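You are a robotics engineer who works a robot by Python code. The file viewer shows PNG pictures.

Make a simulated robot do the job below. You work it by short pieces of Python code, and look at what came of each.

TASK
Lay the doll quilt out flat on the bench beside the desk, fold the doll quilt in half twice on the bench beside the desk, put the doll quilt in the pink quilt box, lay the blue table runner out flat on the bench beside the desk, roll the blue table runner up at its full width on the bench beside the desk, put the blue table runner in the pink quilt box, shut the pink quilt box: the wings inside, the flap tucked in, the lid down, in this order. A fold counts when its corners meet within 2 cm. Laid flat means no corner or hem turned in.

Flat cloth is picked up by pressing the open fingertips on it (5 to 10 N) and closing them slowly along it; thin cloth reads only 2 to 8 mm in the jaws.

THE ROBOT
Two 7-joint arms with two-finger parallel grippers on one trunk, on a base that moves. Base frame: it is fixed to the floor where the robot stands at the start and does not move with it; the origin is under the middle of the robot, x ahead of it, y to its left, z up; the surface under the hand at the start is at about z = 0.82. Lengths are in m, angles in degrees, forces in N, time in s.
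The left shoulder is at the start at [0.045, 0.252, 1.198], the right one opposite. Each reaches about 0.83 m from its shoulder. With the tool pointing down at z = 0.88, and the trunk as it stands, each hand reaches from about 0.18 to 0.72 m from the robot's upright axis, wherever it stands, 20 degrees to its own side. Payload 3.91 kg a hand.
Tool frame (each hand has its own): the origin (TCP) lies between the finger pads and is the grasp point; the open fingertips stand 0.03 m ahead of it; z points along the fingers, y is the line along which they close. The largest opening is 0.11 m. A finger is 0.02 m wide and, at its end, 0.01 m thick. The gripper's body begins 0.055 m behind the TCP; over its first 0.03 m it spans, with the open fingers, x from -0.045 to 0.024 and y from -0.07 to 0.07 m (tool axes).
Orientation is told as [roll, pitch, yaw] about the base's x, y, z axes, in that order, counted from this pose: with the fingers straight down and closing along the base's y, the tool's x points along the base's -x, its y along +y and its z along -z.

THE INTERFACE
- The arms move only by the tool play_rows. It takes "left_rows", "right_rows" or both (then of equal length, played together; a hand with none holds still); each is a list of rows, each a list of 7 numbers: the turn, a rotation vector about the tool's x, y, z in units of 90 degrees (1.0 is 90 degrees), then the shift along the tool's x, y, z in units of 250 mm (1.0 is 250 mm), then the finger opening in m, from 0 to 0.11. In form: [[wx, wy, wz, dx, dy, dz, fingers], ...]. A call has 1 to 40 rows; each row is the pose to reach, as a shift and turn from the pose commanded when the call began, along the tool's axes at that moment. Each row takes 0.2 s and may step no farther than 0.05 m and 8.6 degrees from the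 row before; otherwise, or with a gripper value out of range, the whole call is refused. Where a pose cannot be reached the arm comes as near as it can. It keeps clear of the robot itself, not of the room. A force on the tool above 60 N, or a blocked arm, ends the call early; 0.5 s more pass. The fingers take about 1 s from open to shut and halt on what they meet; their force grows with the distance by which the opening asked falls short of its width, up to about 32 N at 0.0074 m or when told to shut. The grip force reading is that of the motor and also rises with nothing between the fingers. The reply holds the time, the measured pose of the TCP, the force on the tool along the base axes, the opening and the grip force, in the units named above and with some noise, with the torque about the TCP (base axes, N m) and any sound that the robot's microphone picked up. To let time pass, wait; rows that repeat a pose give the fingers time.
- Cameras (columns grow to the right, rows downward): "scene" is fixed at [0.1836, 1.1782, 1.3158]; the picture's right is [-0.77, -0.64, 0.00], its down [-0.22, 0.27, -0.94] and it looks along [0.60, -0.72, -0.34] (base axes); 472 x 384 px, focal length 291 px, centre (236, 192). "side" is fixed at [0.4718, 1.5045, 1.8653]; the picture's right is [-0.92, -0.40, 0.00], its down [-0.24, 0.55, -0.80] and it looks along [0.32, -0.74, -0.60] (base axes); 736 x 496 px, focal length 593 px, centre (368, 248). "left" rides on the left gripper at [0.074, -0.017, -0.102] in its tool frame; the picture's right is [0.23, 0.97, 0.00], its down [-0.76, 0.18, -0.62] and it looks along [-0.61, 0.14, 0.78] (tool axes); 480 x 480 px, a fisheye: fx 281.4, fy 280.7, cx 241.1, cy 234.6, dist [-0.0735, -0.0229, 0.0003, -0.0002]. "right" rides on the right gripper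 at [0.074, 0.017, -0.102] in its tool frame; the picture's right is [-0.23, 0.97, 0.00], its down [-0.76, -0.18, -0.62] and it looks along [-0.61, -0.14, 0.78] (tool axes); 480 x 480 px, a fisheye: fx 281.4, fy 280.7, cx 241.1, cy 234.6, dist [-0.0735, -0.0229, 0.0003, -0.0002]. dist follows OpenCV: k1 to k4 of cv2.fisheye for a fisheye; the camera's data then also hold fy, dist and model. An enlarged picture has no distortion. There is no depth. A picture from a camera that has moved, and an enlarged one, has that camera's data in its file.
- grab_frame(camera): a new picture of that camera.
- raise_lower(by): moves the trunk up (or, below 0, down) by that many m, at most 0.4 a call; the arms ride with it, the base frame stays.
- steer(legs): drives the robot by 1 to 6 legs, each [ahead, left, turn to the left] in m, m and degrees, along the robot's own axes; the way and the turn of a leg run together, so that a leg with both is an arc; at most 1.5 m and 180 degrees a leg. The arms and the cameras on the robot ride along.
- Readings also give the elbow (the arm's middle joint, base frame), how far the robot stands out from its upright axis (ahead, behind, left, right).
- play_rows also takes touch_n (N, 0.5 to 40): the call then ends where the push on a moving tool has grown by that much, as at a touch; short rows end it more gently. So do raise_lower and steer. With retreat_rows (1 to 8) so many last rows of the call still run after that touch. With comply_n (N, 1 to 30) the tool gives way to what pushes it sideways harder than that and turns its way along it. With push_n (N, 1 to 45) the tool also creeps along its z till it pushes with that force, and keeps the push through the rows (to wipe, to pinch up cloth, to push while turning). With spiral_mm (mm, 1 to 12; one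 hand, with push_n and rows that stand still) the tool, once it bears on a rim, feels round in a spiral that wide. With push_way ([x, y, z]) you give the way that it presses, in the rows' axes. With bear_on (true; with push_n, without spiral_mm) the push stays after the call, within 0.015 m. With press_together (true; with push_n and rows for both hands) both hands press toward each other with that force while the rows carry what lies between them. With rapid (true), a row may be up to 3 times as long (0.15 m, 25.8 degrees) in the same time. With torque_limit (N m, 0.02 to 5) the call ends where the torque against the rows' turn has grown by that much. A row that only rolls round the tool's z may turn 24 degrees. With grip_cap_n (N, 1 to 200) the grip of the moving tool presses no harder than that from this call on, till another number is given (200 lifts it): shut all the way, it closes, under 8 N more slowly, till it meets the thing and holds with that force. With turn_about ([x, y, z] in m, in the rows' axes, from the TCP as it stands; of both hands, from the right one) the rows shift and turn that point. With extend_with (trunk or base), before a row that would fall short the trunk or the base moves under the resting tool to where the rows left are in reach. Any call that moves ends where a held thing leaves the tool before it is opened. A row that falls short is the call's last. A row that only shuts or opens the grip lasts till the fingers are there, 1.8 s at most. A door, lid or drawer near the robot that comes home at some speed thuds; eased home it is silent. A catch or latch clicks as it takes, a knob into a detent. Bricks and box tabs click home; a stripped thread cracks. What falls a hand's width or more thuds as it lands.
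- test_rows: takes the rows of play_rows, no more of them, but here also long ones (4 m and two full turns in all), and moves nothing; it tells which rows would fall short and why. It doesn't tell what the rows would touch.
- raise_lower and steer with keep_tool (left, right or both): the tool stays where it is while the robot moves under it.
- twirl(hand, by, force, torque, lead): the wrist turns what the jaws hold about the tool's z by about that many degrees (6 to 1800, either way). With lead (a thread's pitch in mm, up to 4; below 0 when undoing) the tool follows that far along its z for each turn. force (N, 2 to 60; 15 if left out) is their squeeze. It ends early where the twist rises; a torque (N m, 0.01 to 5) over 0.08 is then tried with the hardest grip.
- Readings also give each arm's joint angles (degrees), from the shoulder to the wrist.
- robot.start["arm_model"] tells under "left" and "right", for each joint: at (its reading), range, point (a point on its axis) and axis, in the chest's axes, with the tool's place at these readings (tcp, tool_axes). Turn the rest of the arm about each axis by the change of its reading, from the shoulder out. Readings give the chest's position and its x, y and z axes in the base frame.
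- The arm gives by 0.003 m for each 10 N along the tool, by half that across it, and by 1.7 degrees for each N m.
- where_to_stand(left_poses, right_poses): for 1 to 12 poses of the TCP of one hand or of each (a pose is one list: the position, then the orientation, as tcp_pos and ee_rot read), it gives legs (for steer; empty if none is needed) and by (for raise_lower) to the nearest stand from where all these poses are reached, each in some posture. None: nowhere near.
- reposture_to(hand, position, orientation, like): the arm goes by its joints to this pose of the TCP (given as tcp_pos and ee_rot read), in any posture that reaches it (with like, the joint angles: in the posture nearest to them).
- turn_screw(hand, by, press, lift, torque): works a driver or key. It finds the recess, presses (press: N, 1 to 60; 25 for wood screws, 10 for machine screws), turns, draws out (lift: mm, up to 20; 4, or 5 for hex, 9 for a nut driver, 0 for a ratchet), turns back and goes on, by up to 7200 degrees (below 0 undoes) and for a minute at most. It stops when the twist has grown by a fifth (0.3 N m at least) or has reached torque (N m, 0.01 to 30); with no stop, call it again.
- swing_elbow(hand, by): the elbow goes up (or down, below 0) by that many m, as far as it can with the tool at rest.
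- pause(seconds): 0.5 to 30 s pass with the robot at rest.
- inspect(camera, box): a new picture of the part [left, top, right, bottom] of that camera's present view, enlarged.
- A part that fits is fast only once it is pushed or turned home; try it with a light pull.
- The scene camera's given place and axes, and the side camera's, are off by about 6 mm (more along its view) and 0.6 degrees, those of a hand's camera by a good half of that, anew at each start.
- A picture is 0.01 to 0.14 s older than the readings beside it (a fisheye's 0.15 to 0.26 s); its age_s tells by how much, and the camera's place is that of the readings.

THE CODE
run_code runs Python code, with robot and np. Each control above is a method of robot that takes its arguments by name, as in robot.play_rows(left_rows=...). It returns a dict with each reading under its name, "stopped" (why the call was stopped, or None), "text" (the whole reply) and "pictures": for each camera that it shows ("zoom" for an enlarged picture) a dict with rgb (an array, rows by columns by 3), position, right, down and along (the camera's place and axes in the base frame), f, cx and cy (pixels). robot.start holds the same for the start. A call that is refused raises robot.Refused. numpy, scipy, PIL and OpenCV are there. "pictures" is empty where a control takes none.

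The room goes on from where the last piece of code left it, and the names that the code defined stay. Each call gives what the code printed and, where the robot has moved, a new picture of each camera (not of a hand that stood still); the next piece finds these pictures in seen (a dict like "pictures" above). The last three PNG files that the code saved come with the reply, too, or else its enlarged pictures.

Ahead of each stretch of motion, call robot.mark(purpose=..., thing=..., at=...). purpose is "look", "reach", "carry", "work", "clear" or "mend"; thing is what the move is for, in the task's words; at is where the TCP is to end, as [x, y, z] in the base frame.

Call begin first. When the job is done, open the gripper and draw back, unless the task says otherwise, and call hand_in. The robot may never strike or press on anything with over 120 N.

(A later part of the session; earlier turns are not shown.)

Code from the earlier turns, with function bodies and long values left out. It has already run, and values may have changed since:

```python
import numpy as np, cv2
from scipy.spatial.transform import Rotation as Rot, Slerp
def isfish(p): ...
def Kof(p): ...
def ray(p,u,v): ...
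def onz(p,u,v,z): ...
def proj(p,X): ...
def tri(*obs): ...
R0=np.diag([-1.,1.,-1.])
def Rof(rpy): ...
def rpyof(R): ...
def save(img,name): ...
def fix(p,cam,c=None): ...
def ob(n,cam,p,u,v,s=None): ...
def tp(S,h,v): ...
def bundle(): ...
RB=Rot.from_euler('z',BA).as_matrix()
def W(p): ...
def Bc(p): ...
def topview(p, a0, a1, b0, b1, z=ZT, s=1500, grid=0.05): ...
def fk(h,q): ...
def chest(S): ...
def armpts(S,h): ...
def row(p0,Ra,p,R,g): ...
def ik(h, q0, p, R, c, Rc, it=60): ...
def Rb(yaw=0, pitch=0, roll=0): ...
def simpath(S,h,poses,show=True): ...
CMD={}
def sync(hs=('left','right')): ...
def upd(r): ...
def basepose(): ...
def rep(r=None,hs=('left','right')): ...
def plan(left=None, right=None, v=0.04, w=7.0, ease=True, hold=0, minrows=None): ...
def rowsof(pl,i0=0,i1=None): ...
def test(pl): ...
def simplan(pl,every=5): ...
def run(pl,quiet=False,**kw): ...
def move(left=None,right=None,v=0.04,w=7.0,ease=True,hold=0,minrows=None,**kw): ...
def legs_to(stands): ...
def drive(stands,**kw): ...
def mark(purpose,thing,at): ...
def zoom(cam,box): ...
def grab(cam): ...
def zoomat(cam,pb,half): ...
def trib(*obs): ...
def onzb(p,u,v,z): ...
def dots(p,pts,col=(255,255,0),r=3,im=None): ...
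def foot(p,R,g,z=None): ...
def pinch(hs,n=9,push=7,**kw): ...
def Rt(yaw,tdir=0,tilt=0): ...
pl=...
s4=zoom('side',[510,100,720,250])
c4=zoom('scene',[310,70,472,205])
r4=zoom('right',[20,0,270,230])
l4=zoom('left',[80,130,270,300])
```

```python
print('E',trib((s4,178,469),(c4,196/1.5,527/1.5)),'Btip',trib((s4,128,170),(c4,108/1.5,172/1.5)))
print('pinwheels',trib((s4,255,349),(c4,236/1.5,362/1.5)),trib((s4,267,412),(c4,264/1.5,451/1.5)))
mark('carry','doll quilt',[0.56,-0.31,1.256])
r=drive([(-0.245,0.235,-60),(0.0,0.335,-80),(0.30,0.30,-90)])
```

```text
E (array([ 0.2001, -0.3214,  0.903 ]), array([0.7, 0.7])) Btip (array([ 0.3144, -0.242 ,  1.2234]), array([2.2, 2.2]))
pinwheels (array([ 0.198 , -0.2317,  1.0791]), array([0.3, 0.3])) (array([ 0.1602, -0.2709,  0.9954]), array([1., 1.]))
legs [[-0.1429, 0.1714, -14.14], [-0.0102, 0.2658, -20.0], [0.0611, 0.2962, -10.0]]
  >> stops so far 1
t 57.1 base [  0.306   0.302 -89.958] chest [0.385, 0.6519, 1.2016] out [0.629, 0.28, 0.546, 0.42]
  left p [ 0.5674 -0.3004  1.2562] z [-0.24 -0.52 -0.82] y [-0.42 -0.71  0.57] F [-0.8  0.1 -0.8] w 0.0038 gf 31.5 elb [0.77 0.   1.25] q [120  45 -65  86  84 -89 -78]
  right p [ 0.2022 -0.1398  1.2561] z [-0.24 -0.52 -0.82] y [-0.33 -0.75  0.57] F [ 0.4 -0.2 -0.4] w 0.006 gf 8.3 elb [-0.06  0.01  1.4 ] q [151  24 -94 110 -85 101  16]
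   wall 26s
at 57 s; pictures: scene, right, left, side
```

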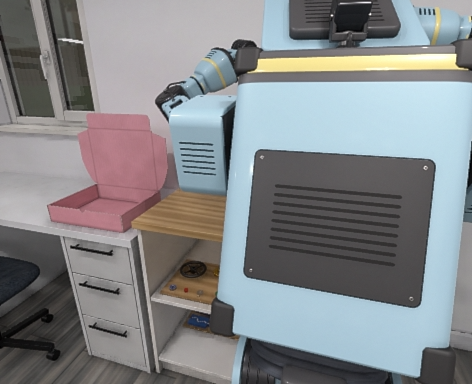

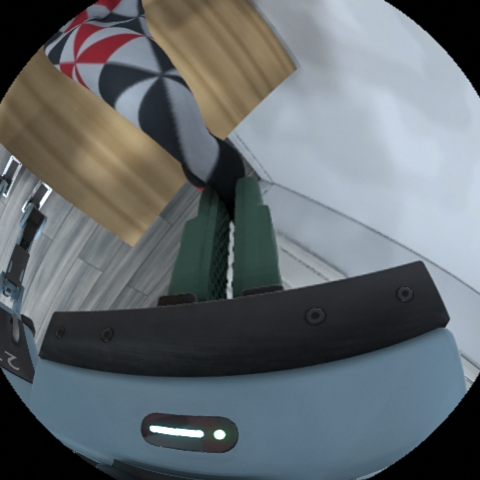

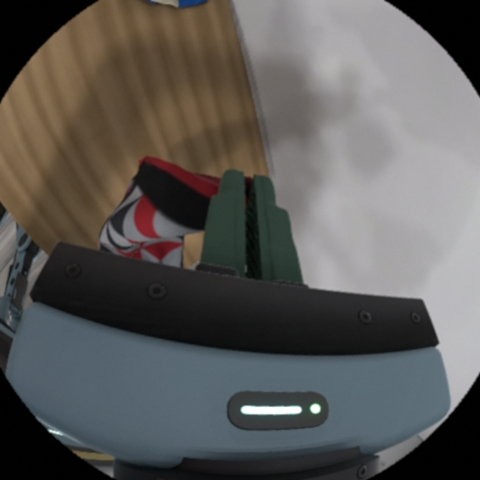

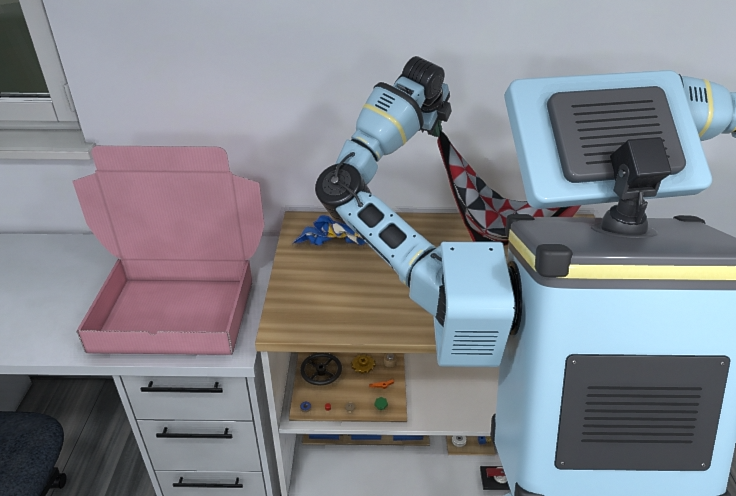

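```python
mark('carry','doll quilt',[0.51,-0.41,0.87])
pl=plan(left=[([0.57,-0.13,1.2],Rt(-200,-90,22),0),([0.56,-0.17,1.13],Rt(-200,-90,20),0),([0.53,-0.31,0.98],Rt(-205,-90,15),0),([0.51,-0.41,0.875],Rt(-210,-90,18),0)],
        right=[([0.15,-0.11,1.2],Rt(-185,-90,22),0),([0.14,-0.14,1.14],Rt(-185,-90,18),0),([0.11,-0.19,1.04],Rt(-180,-90,10),0),([0.10,-0.21,0.97],Rt(-180,-90,0),0)],v=0.025)
simplan(pl,8)
if test(pl): r=run(pl)
```

```text
sim left 7 [ 0.57  -0.13   1.203] q [ 121   58  -66  122   92 -105  -47] err 0.000 0.0 elb [0.82 0.06 1.24]
 sim left 15 [ 0.545 -0.239  1.05 ] q [106  47 -78 105  75 -90 -57] err 0.000 0.0 elb [0.78 0.01 1.18]
 sim left 23 [ 0.517 -0.375  0.912] q [ 97  25 -83  60  69 -71 -81] err 0.000 0.0 elb [ 0.67 -0.05  1.13]
 sim left 26 [ 0.51  -0.41   0.875] q [ 95  14 -83  39  70 -65 -93] err 0.000 0.0 elb [ 0.61 -0.06  1.11]
 sim right 7 [ 0.15  -0.11   1.203] q [143  42 -90 123 -80  92  -3] err 0.000 0.0 elb [-0.15  0.03  1.34]
 sim right 15 [ 0.123 -0.169  1.085] q [129  44 -99 116 -89  83 -16] err 0.000 0.0 elb [-0.16  0.01  1.27]
 sim right 23 [ 0.103 -0.204  0.994] q [ 119   41 -103  102  -88   79  -30] err 0.000 0.0 elb [-0.14 -0.01  1.23]
 sim right 26 [ 0.1  -0.21  0.97] q [ 116   40 -104   97  -87   79  -33] err 0.000 0.0 elb [-0.14 -0.02  1.22]
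27 rows: every row is in reach
  >> left joints allow a turn about the tool's z of [80.0, -270.0]
  >> right joints allow a turn about the tool's z of [200.0, -130.0]
  >> stops so far 1
t 63.3 base [  0.306   0.302 -89.958] chest [0.3848, 0.6519, 1.2015] out [0.75, 0.28, 0.378, 0.517]
  left p [ 0.5111 -0.4081  0.8738] z [ 0.   -0.3  -0.95] y [-0.5  -0.83  0.26] F [ 0.2  0.5 -0.2] w 0.0038 gf 31.9 elb [ 0.61 -0.07  1.11] q [ 95  15 -81  40  68 -66 -92]
  right p [ 0.1012 -0.2092  0.9716] z [ 0. -0. -1.] y [-0. -1.  0.] F [ 0.6  0.3 -0.1] w 0.0061 gf 6.9 elb [-0.14 -0.02  1.21] q [ 116   40 -103   98  -87   80  -33]
   (27 rows, wall 20s)
at 63 s; pictures: scene, right, left, side
```

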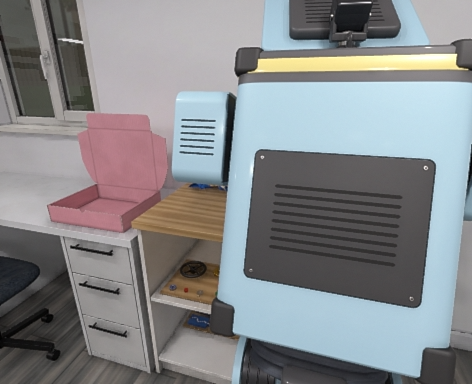

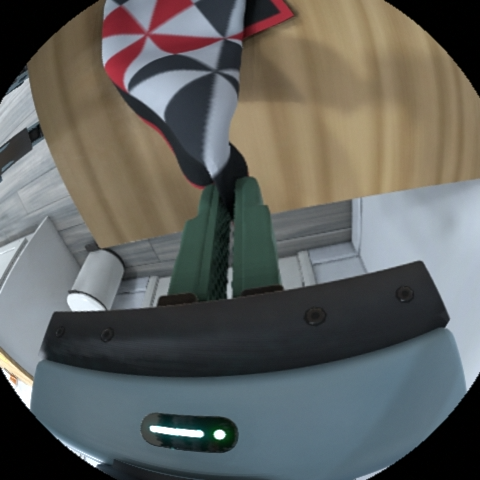

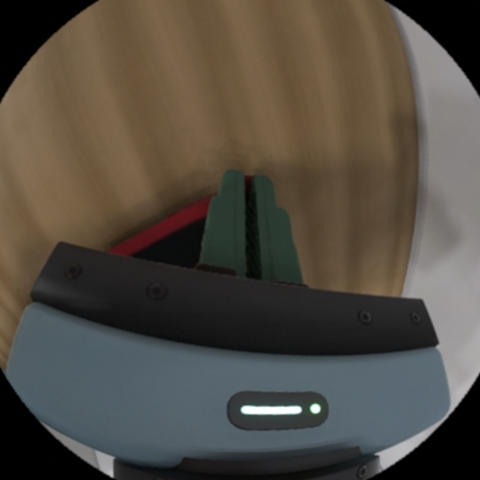

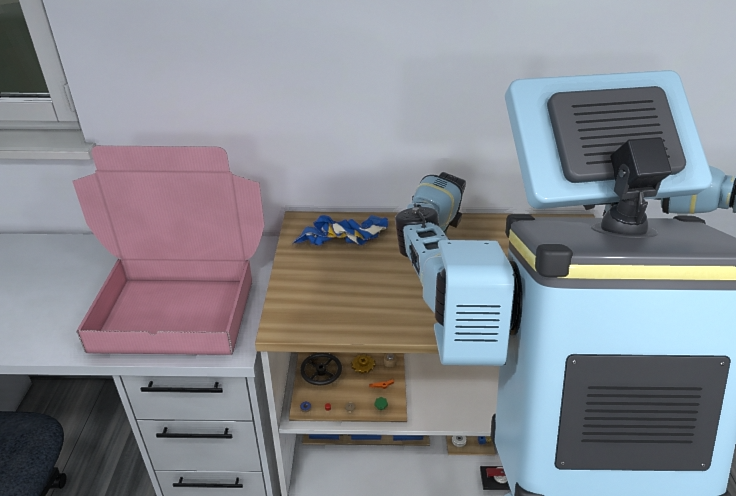

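```python
mark('reach','doll quilt',[0.44,-0.16,0.86])
pl=plan(left=[([0.511,-0.41,0.874],None,0.04),([0.515,-0.40,0.92],None,0.055),([0.42,-0.22,1.06],Rt(-180,180,12),0.055)],v=0.035,minrows=[3,1,1])
if test(pl): r=run(pl)
def tv(cams,a0,a1,b0,b1,z=0.826,s=1300,name='t.png',grid=0.05):
    ims=[topview(grab(c) if isinstance(c,str) else c,a0,a1,b0,b1,z,s,grid) for c in cams]
    save(np.hstack(ims),name)
tv(['left','right'],0.0,0.62,-0.55,0.03,s=1200)
```

```text
14 rows: every row is in reach
  >> left joints allow a turn about the tool's z of [140.0, -200.0]
  >> stops so far 1
t 71.8 base [  0.306   0.302 -89.958] chest [0.3848, 0.6521, 1.2018] out [0.575, 0.28, 0.473, 0.517]
  left p [ 0.4212 -0.2173  1.0615] z [-0.21 -0.   -0.98] y [ 0. -1.  0.] F [-0.3 -0.3  0.6] w 0.0553 gf 0.0 elb [ 0.7  -0.05  1.17] q [103  31 -71  93  90 -95 -29]
   (14 rows, wall 23s)
at 72 s; pictures: scene, left, side, t.png
```

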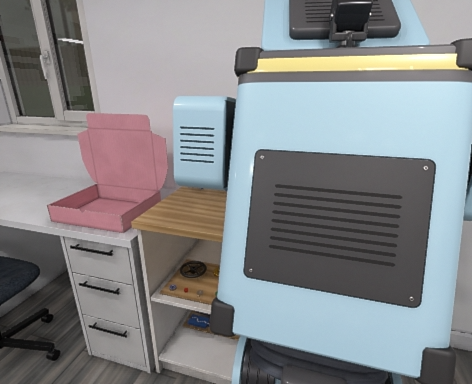

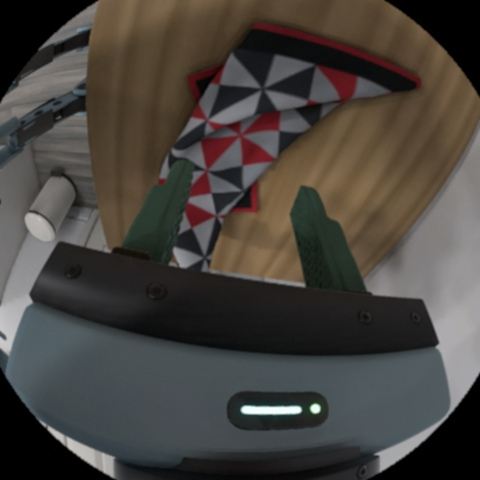

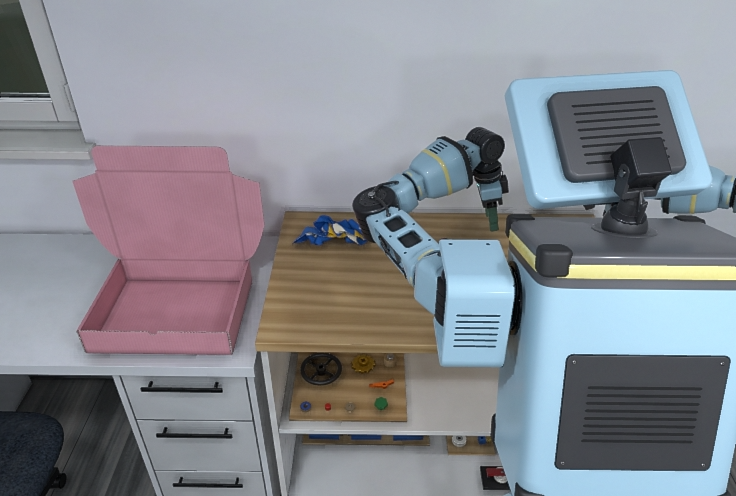

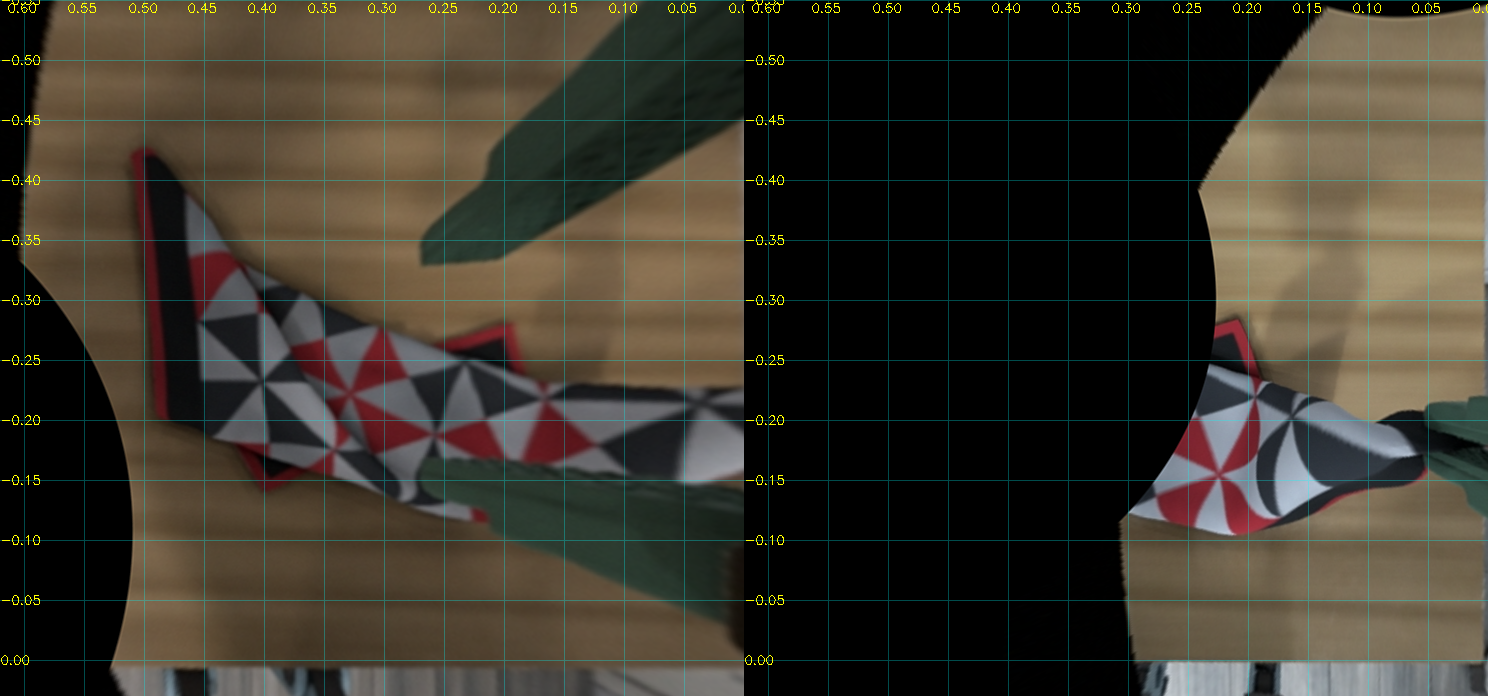

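```python
lE=zoom('left',[160,40,270,150])
mark('reach','doll quilt',[0.39,-0.16,0.853])
pl=plan(left=[([0.393,-0.15,0.905],Rt(-108),0.036)],v=0.03,w=8)
if test(pl): r=run(pl)
lE2=zoom('left',[150,70,350,270])
save(np.hstack([lE['rgb'],lE2['rgb']]),'u.png')
tv([lE,lE2],0.32,0.47,-0.23,-0.11,s=4500,grid=0.02)
```

```text
12 rows: every row is in reach
  >> left joints allow a turn about the tool's z of [230.0, -120.0]
  >> stops so far 1
t 74.7 base [  0.306   0.302 -89.958] chest [0.3848, 0.652, 1.2016] out [0.566, 0.28, 0.439, 0.517]
  left p [ 0.3938 -0.1497  0.9041] z [-0. -0. -1.] y [ 0.95 -0.31  0.  ] F [ 0.   0.3 -0.1] w 0.0365 gf 0.1 elb [ 0.68 -0.04  1.09] q [ 90  27 -82 103  72 -93  56]
   (12 rows, wall 8s)
at 75 s; pictures: scene, left, side, u.png, t.png
```

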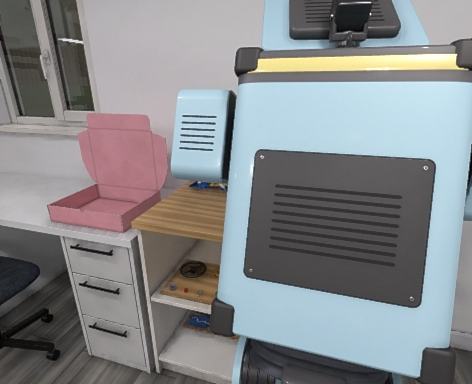

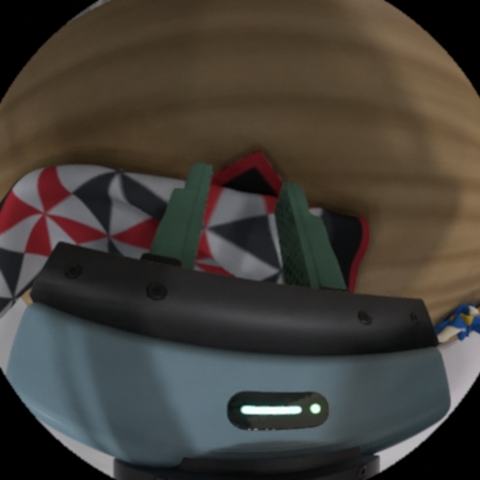

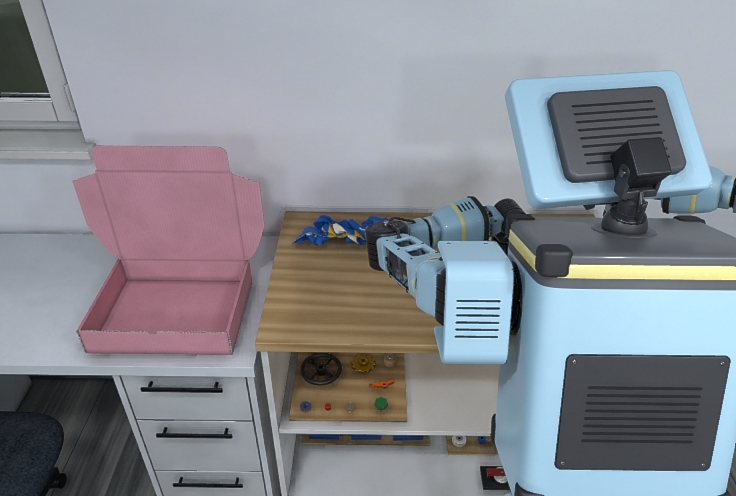

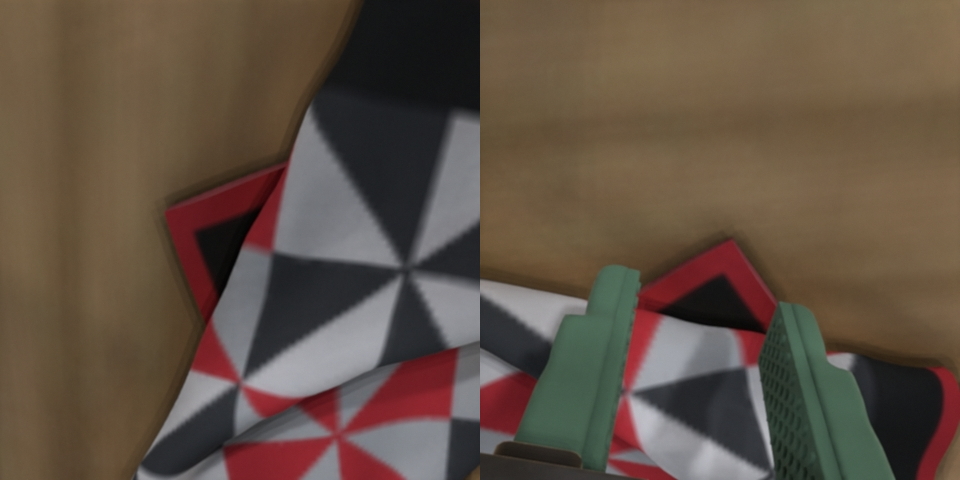

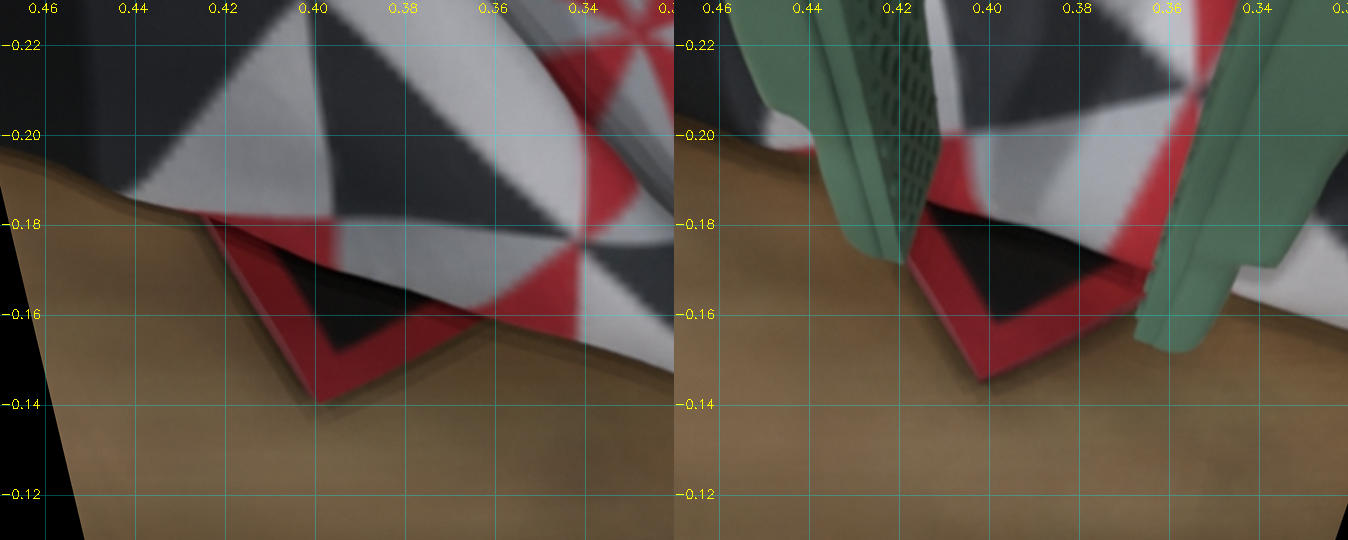

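```python
mark('work','doll quilt',[0.435,-0.085,0.853])
r=move(left=[([0.398,-0.153,0.875],Rt(-150),0.0),([0.3975,-0.1565,0.862],None,0.0)],v=0.02,w=8,quiet=True)
r=move(left=[([0.3975,-0.1565,0.848],None,None)],v=0.004,ease=False,touch_n=3)
p=Bc(CMD['left'][0])
r=move(left=[([0.435,-0.085,p[2]],None,None)],v=0.012,push_n=3)
lE3=zoom('left',[130,70,370,310])
```

```text
STOPPED: stopped in row 4 (left hand): the force on the tool changed by as much as was asked; the commanded pose now lies on the row's line, as far along as the tool got
  >> left joints allow a turn about the tool's z of [180.0, -180.0]
  >> stops so far 1
  >> stopped in row 4 (left hand) the force on the tool changed by as much as was asked; the commanded pose now lies on the row's line, as far along as the tool got
t 78.0 base [  0.306   0.302 -89.958] chest [0.3849, 0.6521, 1.2013] out [0.566, 0.28, 0.436, 0.517]
  left p [ 0.3972 -0.1537  0.8544] z [ 0.  0. -1.] y [ 0.5  -0.87  0.  ] F [-0.2 -1.   2. ] w 0.0002 gf 25.0 elb [ 0.68 -0.03  1.08] q [ 89  27 -88  98  70 -85  12]
   (4 rows, wall 4s)
  >> left joints allow a turn about the tool's z of [200.0, -170.0]
  >> stops so far 1
t 80.3 base [  0.306   0.302 -89.958] chest [0.3849, 0.6519, 1.2013] out [0.566, 0.28, 0.488, 0.517]
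  left p [ 0.4346 -0.0859  0.8536] z [ 0. -0. -1.] y [ 0.5  -0.87  0.  ] F [-0.6  0.1  3.8] w 0.0002 gf 24.7 elb [ 0.73 -0.01  1.08] q [ 86  36 -89 116  66 -86  20]
   (9 rows, wall 7s)
at 80 s; pictures: scene, left, side, 120_zoom.png
```

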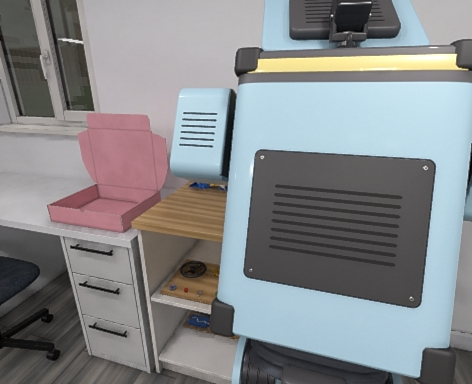

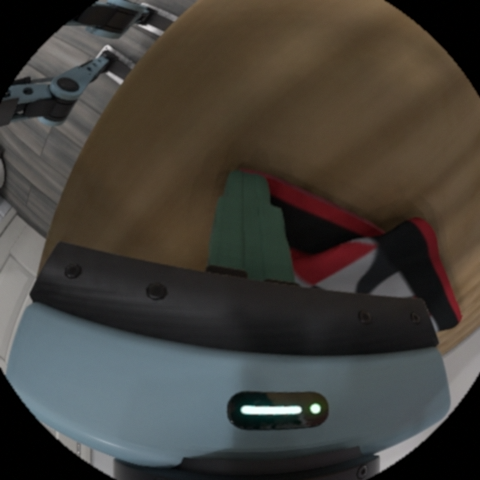

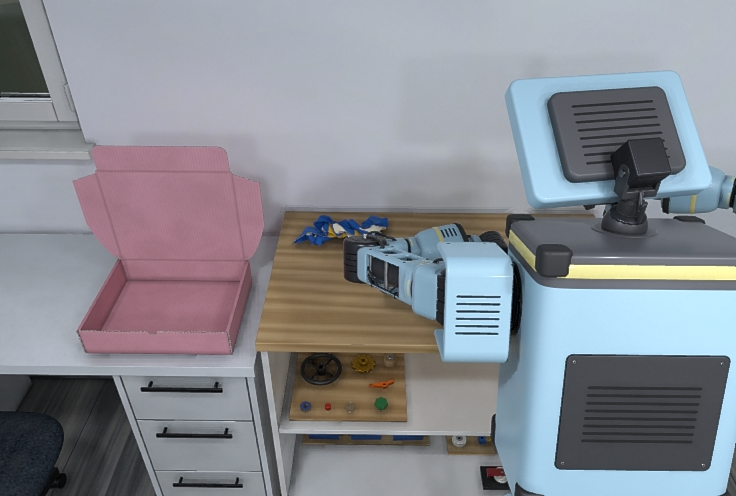

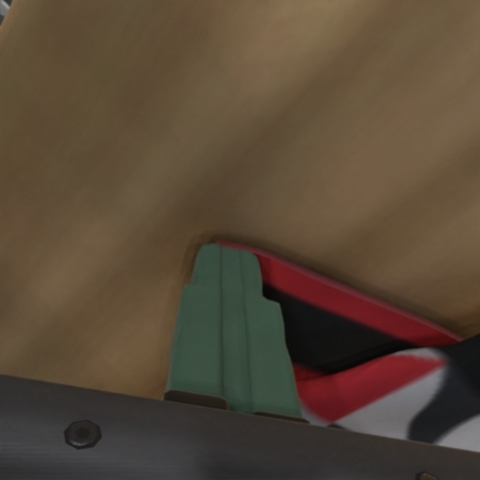

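```python
h0=onzb(lE3,218,242,0.826); h1=onzb(lE3,450,338,0.826); print(h0,h1)
ang=np.degrees(np.arctan2(*(h1-h0)[[1,0]])); print(ang)
e1=np.array([np.cos(np.radians(ang)),np.sin(np.radians(ang)),0]); e2=np.array([e1[1],-e1[0],0])
p=Bc(CMD['left'][0]); s0=(p-h0)@e1; print(s0,(p-h0)@e2)
c=h0+e1*(s0-0.008+0.036)+e2*0.012; c[2]=0.864
mark('reach','doll quilt',[c[0],c[1],0.853])
r=move(left=[(p+[0,0,0.011],None,0.0),(c,Rt(ang-90),0.05)],v=0.015,minrows=[1.5,3],hold=1)
lE4=zoom('left',[130,70,370,310]); save(dots(lE4,foot(c,Rt(ang-90),.05,0.826)),'t.png')
```

```text
[ 0.4423 -0.0752  0.826 ] [ 0.4755 -0.1693  0.826 ]
-70.56633526235439
0.007560286326447828 0.010824603311439283
  >> left joints allow a turn about the tool's z of [180.0, -180.0]
  >> stops so far 1
t 82.0 base [  0.306   0.302 -89.958] chest [0.385, 0.6518, 1.2013] out [0.566, 0.28, 0.488, 0.517]
  left p [ 0.4436 -0.1134  0.8633] z [-0.  0. -1.] y [ 0.33 -0.94 -0.  ] F [ 0.1  0.2 -0.2] w 0.0496 gf 0.0 elb [ 0.73 -0.01  1.09] q [ 88  37 -89 112  69 -86   5]
   (8 rows, wall 6s)
at 82 s; pictures: scene, left, side, t.png
```

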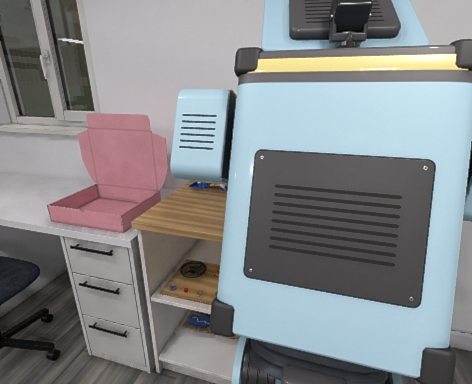

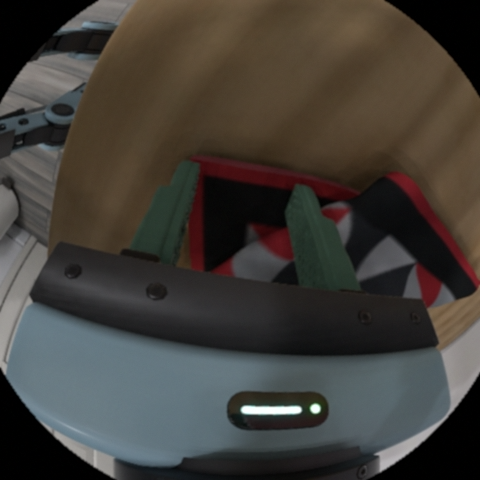

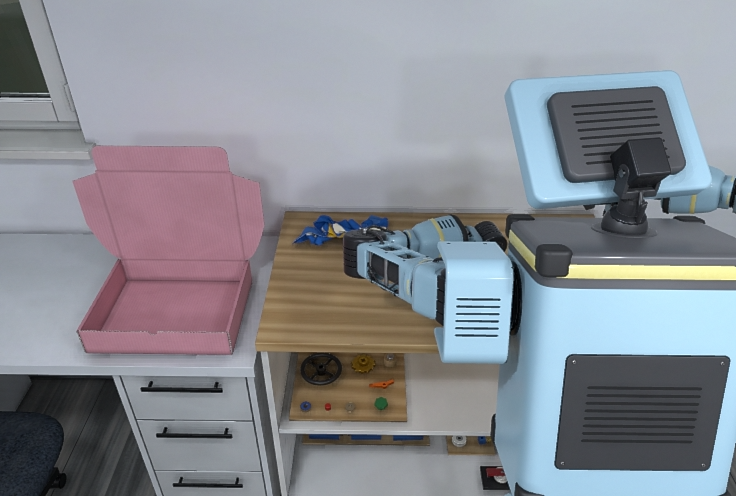

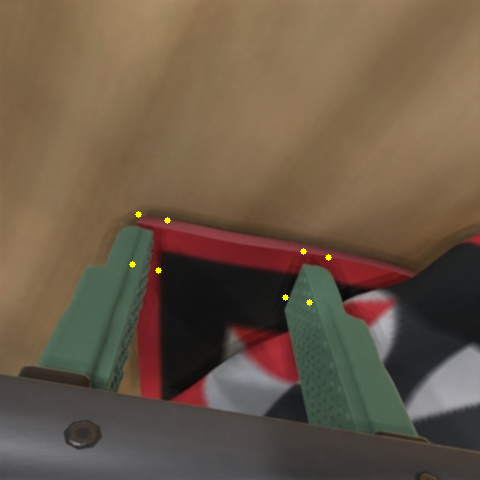

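```python
c2=c+e1*0.002+e2*0.001
r=move(left=[([c2[0],c2[1],0.8555],None,None)],v=0.005,ease=False,quiet=True)
r=pinch(['left'],n=5)
lE5=zoom('left',[130,70,370,310])
```

```text
>> left joints allow a turn about the tool's z of [180.0, -190.0]
  >> stops so far 1
t 94.9 base [  0.306   0.302 -89.958] chest [0.3848, 0.6523, 1.2013] out [0.566, 0.28, 0.486, 0.517]
  left p [ 0.4424 -0.116   0.853 ] z [ 0.  0. -1.] y [ 0.33 -0.94  0.  ] F [0.3 1.  7.2] w 0.0086 gf 4.0 elb [ 0.73 -0.01  1.08] q [ 88  36 -89 110  68 -85   4]
wall 40
at 95 s; pictures: scene, left, side, 127_zoom.png
```

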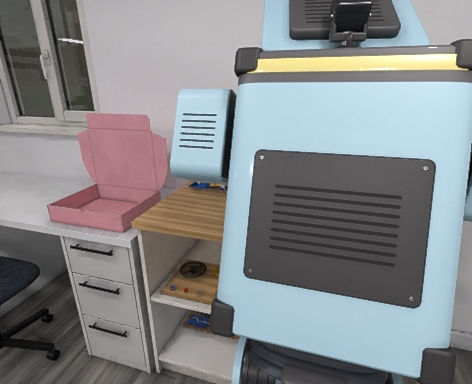

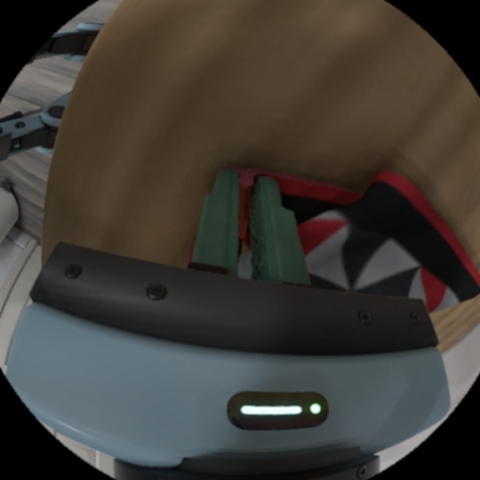

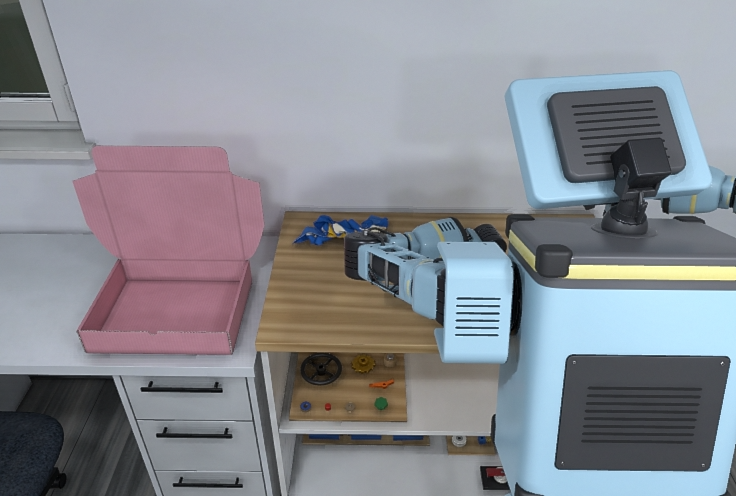

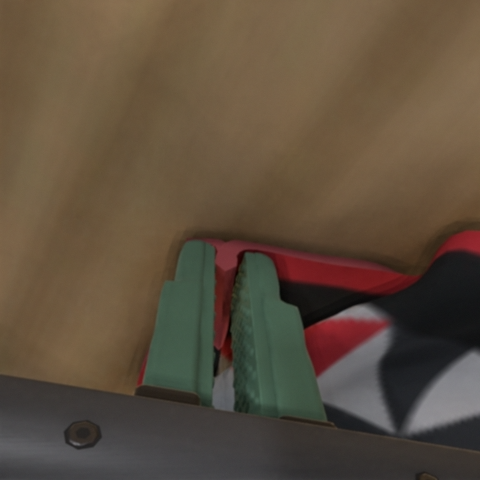

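```python
mark('work','doll quilt',[0.52,-0.30,1.27])
pl=plan(left=[([0.455,-0.11,0.91],None,0),([0.50,-0.15,1.08],Rt(-175,-90,10),0),([0.52,-0.30,1.27],Rt(-180,-90,35),0)],
        right=[([0.10,-0.19,0.99],None,0),([0.10,-0.17,1.09],Rt(-180,-90,10),0),([0.105,-0.30,1.27],Rt(-180,-90,35),0)],v=0.028)
if test(pl): r=run(pl)
```

```text
20 rows: every row is in reach
  >> left joints allow a turn about the tool's z of [130.0, -220.0]
  >> right joints allow a turn about the tool's z of [210.0, -130.0]
  >> stops so far 1
t 99.4 base [  0.306   0.302 -89.958] chest [0.3852, 0.6522, 1.202] out [0.63, 0.28, 0.502, 0.492]
  left p [ 0.5224 -0.303   1.2675] z [-0.   -0.57 -0.82] y [-0.   -0.82  0.57] F [-0.2 -0.3 -0.9] w 0.0044 gf 26.1 elb [ 0.73 -0.02  1.27] q [125  36 -71  88  73 -96 -42]
  right p [ 0.104  -0.2978  1.2717] z [ 0.   -0.57 -0.82] y [-0.   -0.82  0.57] F [0.  0.  0.2] w 0.0063 gf 8.3 elb [-0.12  0.    1.33] q [140  36 -92  87 -94  84 -38]
   (20 rows, wall 17s)
at 99 s; pictures: scene, right, left, side
```

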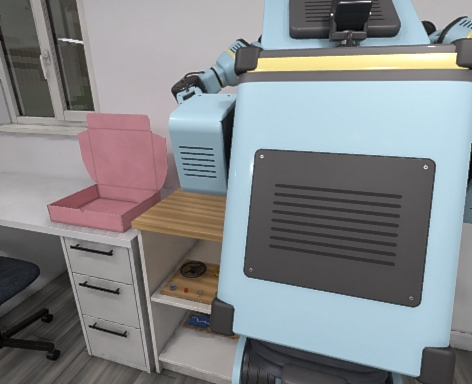

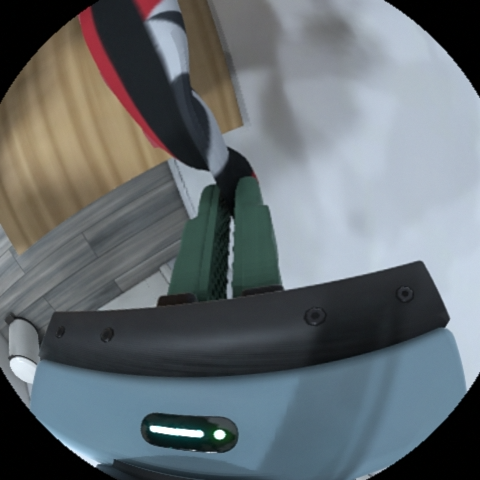

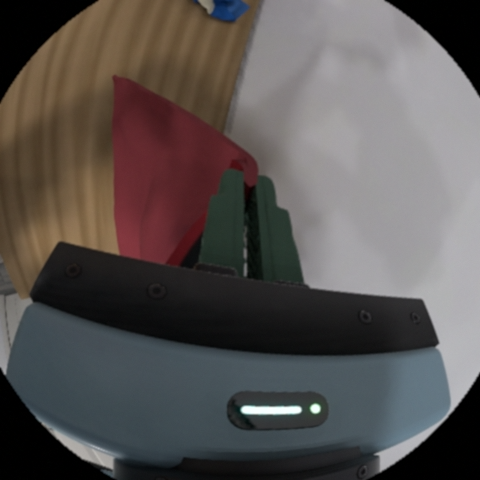

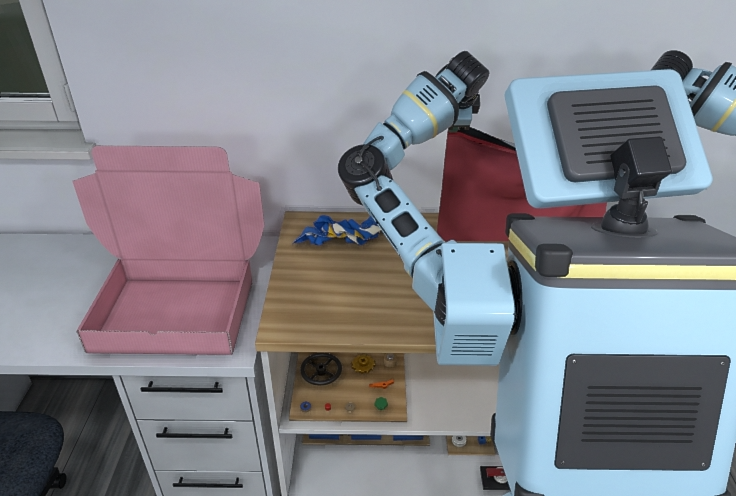

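```python
s5=zoom('side',[420,105,620,250]); lf=grab('left')
def onb(p,u,v,b):
    o,d=ray(p,u,v); o=Bc(o); d=d@RB; return (o+d*(b-o[1])/d[1]).round(4)
sd=grab('side')
print('left edge',onb(sd,447,130,-0.32),onb(sd,438,240,-0.32),'top',onb(sd,470,127,-0.31),onb(sd,515,146,-0.31))
print('B low',onb(lf,113,75,-0.32),onb(lf,113,75,-0.30))
```

```text
left edge [ 0.5349 -0.32    1.2383] [ 0.5325 -0.32    0.9068] top [ 0.4812 -0.31    1.2513] [ 0.3648 -0.31    1.2016]
B low [ 0.5232 -0.32    0.7768] [ 0.5384 -0.3     0.8958]
at 102 s; pictures: 132_zoom.png
```

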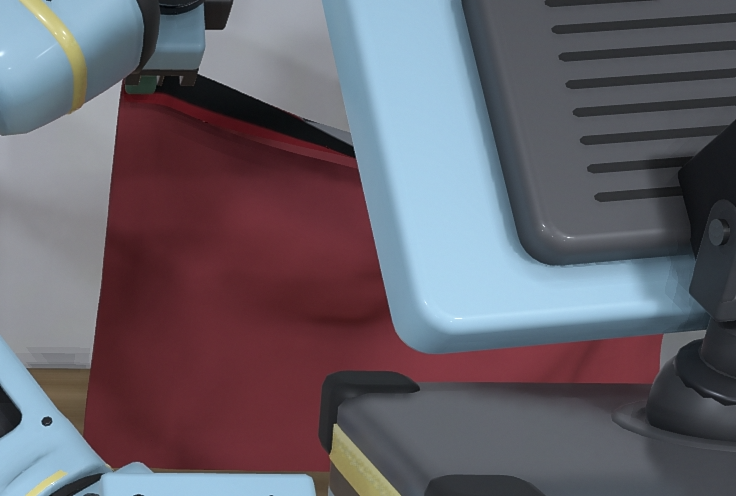

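```python
print(onb(s5,662,365,-0.31))
aL,aR=0.515,0.081
mark('work','doll quilt',[aL,-0.07,0.858])
path=[(-0.42,1.255,42),(-0.455,1.215,42),(-0.41,1.16,36),(-0.26,1.03,18),(-0.125,0.905,3),(-0.07,0.859,0)]
pl=plan(left=[([aL,b_,z_],Rt(-180,-90,t_),0) for b_,z_,t_ in path],right=[([aR,b_,z_],Rt(-180,-90,t_),0) for b_,z_,t_ in path],v=[0.022,0.015,0.022,0.028,0.028,0.02])
if test(pl): r=run(pl)
```

```text
[ 0.0948 -0.31    1.0116]
32 rows: every row is in reach
  >> left joints allow a turn about the tool's z of [160.0, -210.0]
  >> right joints allow a turn about the tool's z of [190.0, -160.0]
  >> stops so far 1
t 109.1 base [  0.306   0.302 -89.958] chest [0.3859, 0.6512, 1.2016] out [0.427, 0.28, 0.556, 0.568]
  left p [ 0.5144 -0.0702  0.857 ] z [ 0.  0. -1.] y [ 0. -1.  0.] F [-0.6 -1.9  5.7] w 0.0045 gf 26.8 elb [0.8  0.04 1.1 ] q [ 85  51 -88 123  66 -84 -17]
  right p [ 0.0842 -0.0692  0.8603] z [ 0. -0. -1.] y [-0. -1.  0.] F [-0.5 -0.1  0.9] w 0.0063 gf 7.8 elb [-0.19  0.03  1.16] q [ 104   52 -111  124 -108   71  -14]
   (32 rows, wall 32s)
at 109 s; pictures: scene, right, left, side
```

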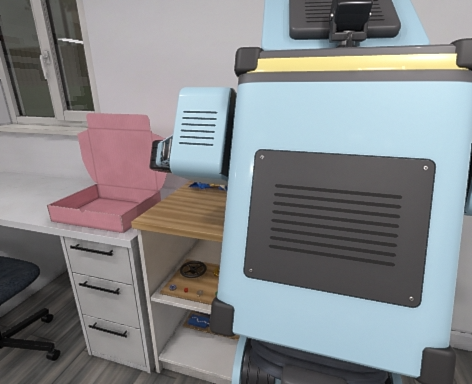

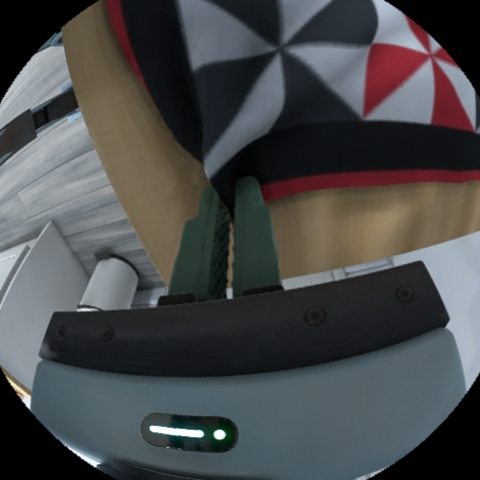

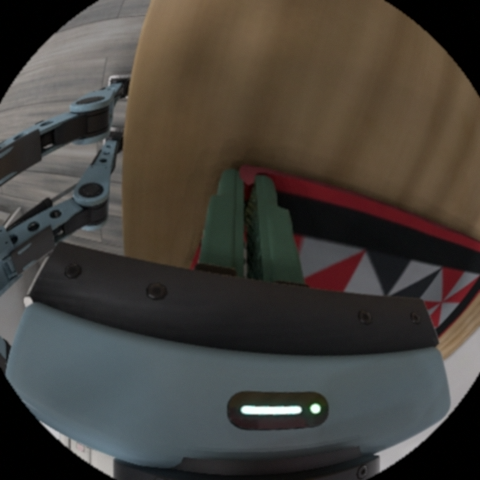

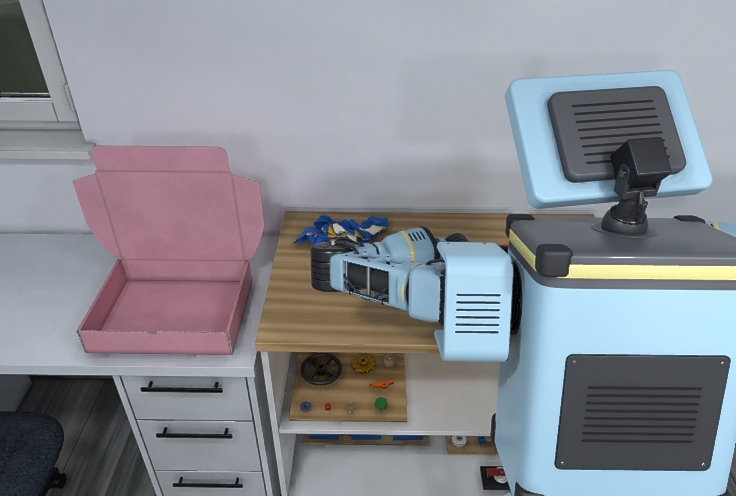

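```python
mark('clear','doll quilt',[0.48,-0.22,1.05])
pl=plan(left=[([aL,-0.07,0.862],None,0.055),([aL,-0.072,0.90],None,0.06),([0.47,-0.21,1.07],Rt(-180,180,15),0.06)],
        right=[([aR,-0.07,0.861],None,0.055),([aR,-0.072,0.90],None,0.06),([0.10,-0.21,1.07],Rt(-180,0,25),0.06)],v=0.035,minrows=[4,2,1])
if test(pl): r=run(pl)
tv(['left','right'],0.0,0.6,-0.47,0.03,s=1250)
```

```text
15 rows: every row is in reach
  >> left joints allow a turn about the tool's z of [140.0, -200.0]
  >> right joints allow a turn about the tool's z of [240.0, -130.0]
  >> stops so far 1
t 118.1 base [  0.306   0.302 -89.958] chest [0.3854, 0.6515, 1.2005] out [0.568, 0.28, 0.518, 0.559]
  left p [ 0.4702 -0.211   1.0685] z [-0.26  0.01 -0.97] y [-0.   -1.   -0.01] F [-0.8 -0.  -0.5] w 0.0599 gf 0.0 elb [ 0.75 -0.02  1.17] q [104  40 -71  96  95 -93 -33]
  right p [ 0.0993 -0.2096  1.0706] z [ 0.43 -0.   -0.9 ] y [-0. -1.  0.] F [-0.4  0.1  0.4] w 0.0602 gf 0.1 elb [-0.19  0.02  1.22] q [117  51 -91  98 -68  75 -44]
   (15 rows, wall 26s)
at 118 s; pictures: scene, right, left, side, t.png
```

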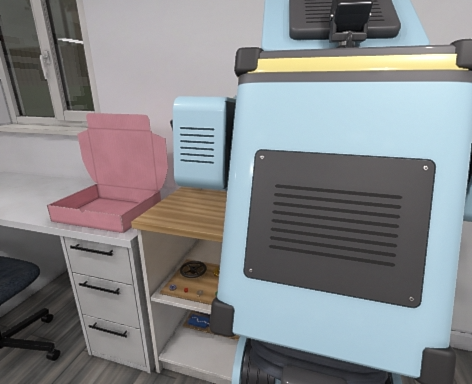

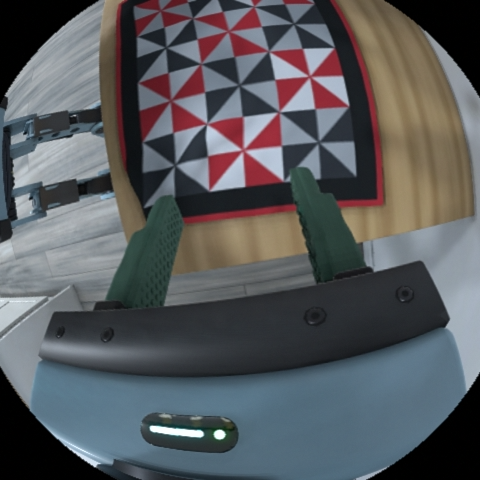

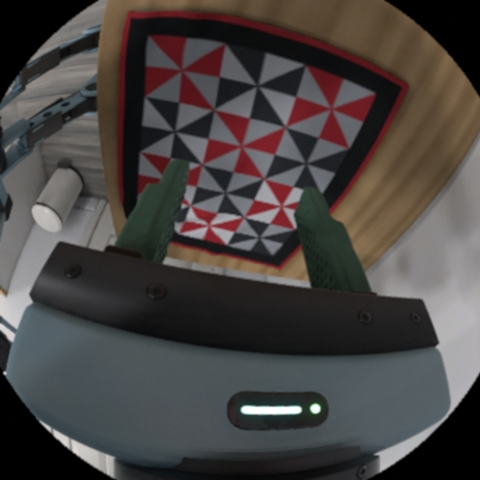

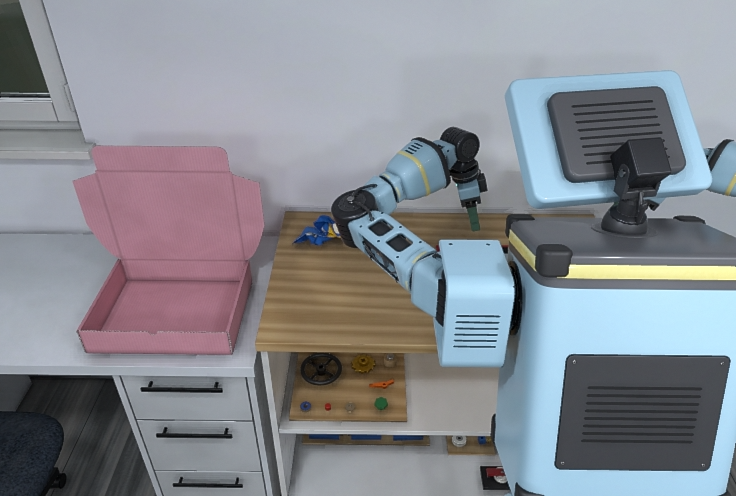

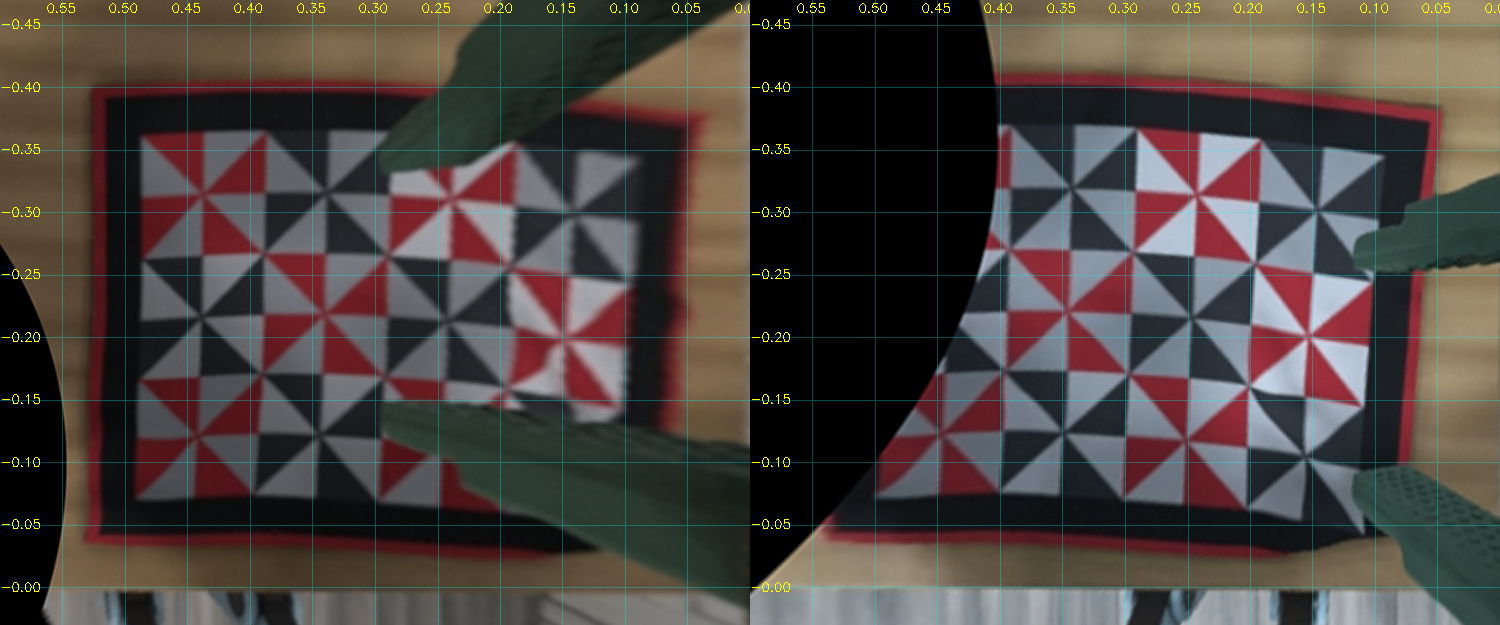

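```python
rA=zoom('right',[100,130,230,260]); lA=zoom('left',[110,170,230,290])
save(np.hstack([rA['rgb'],lA['rgb']]),'u.png')
tv([rA],0.03,0.23,-0.18,0.02,s=3500,grid=0.02)
```

```text
at 118 s; pictures: u.png, t.png
```

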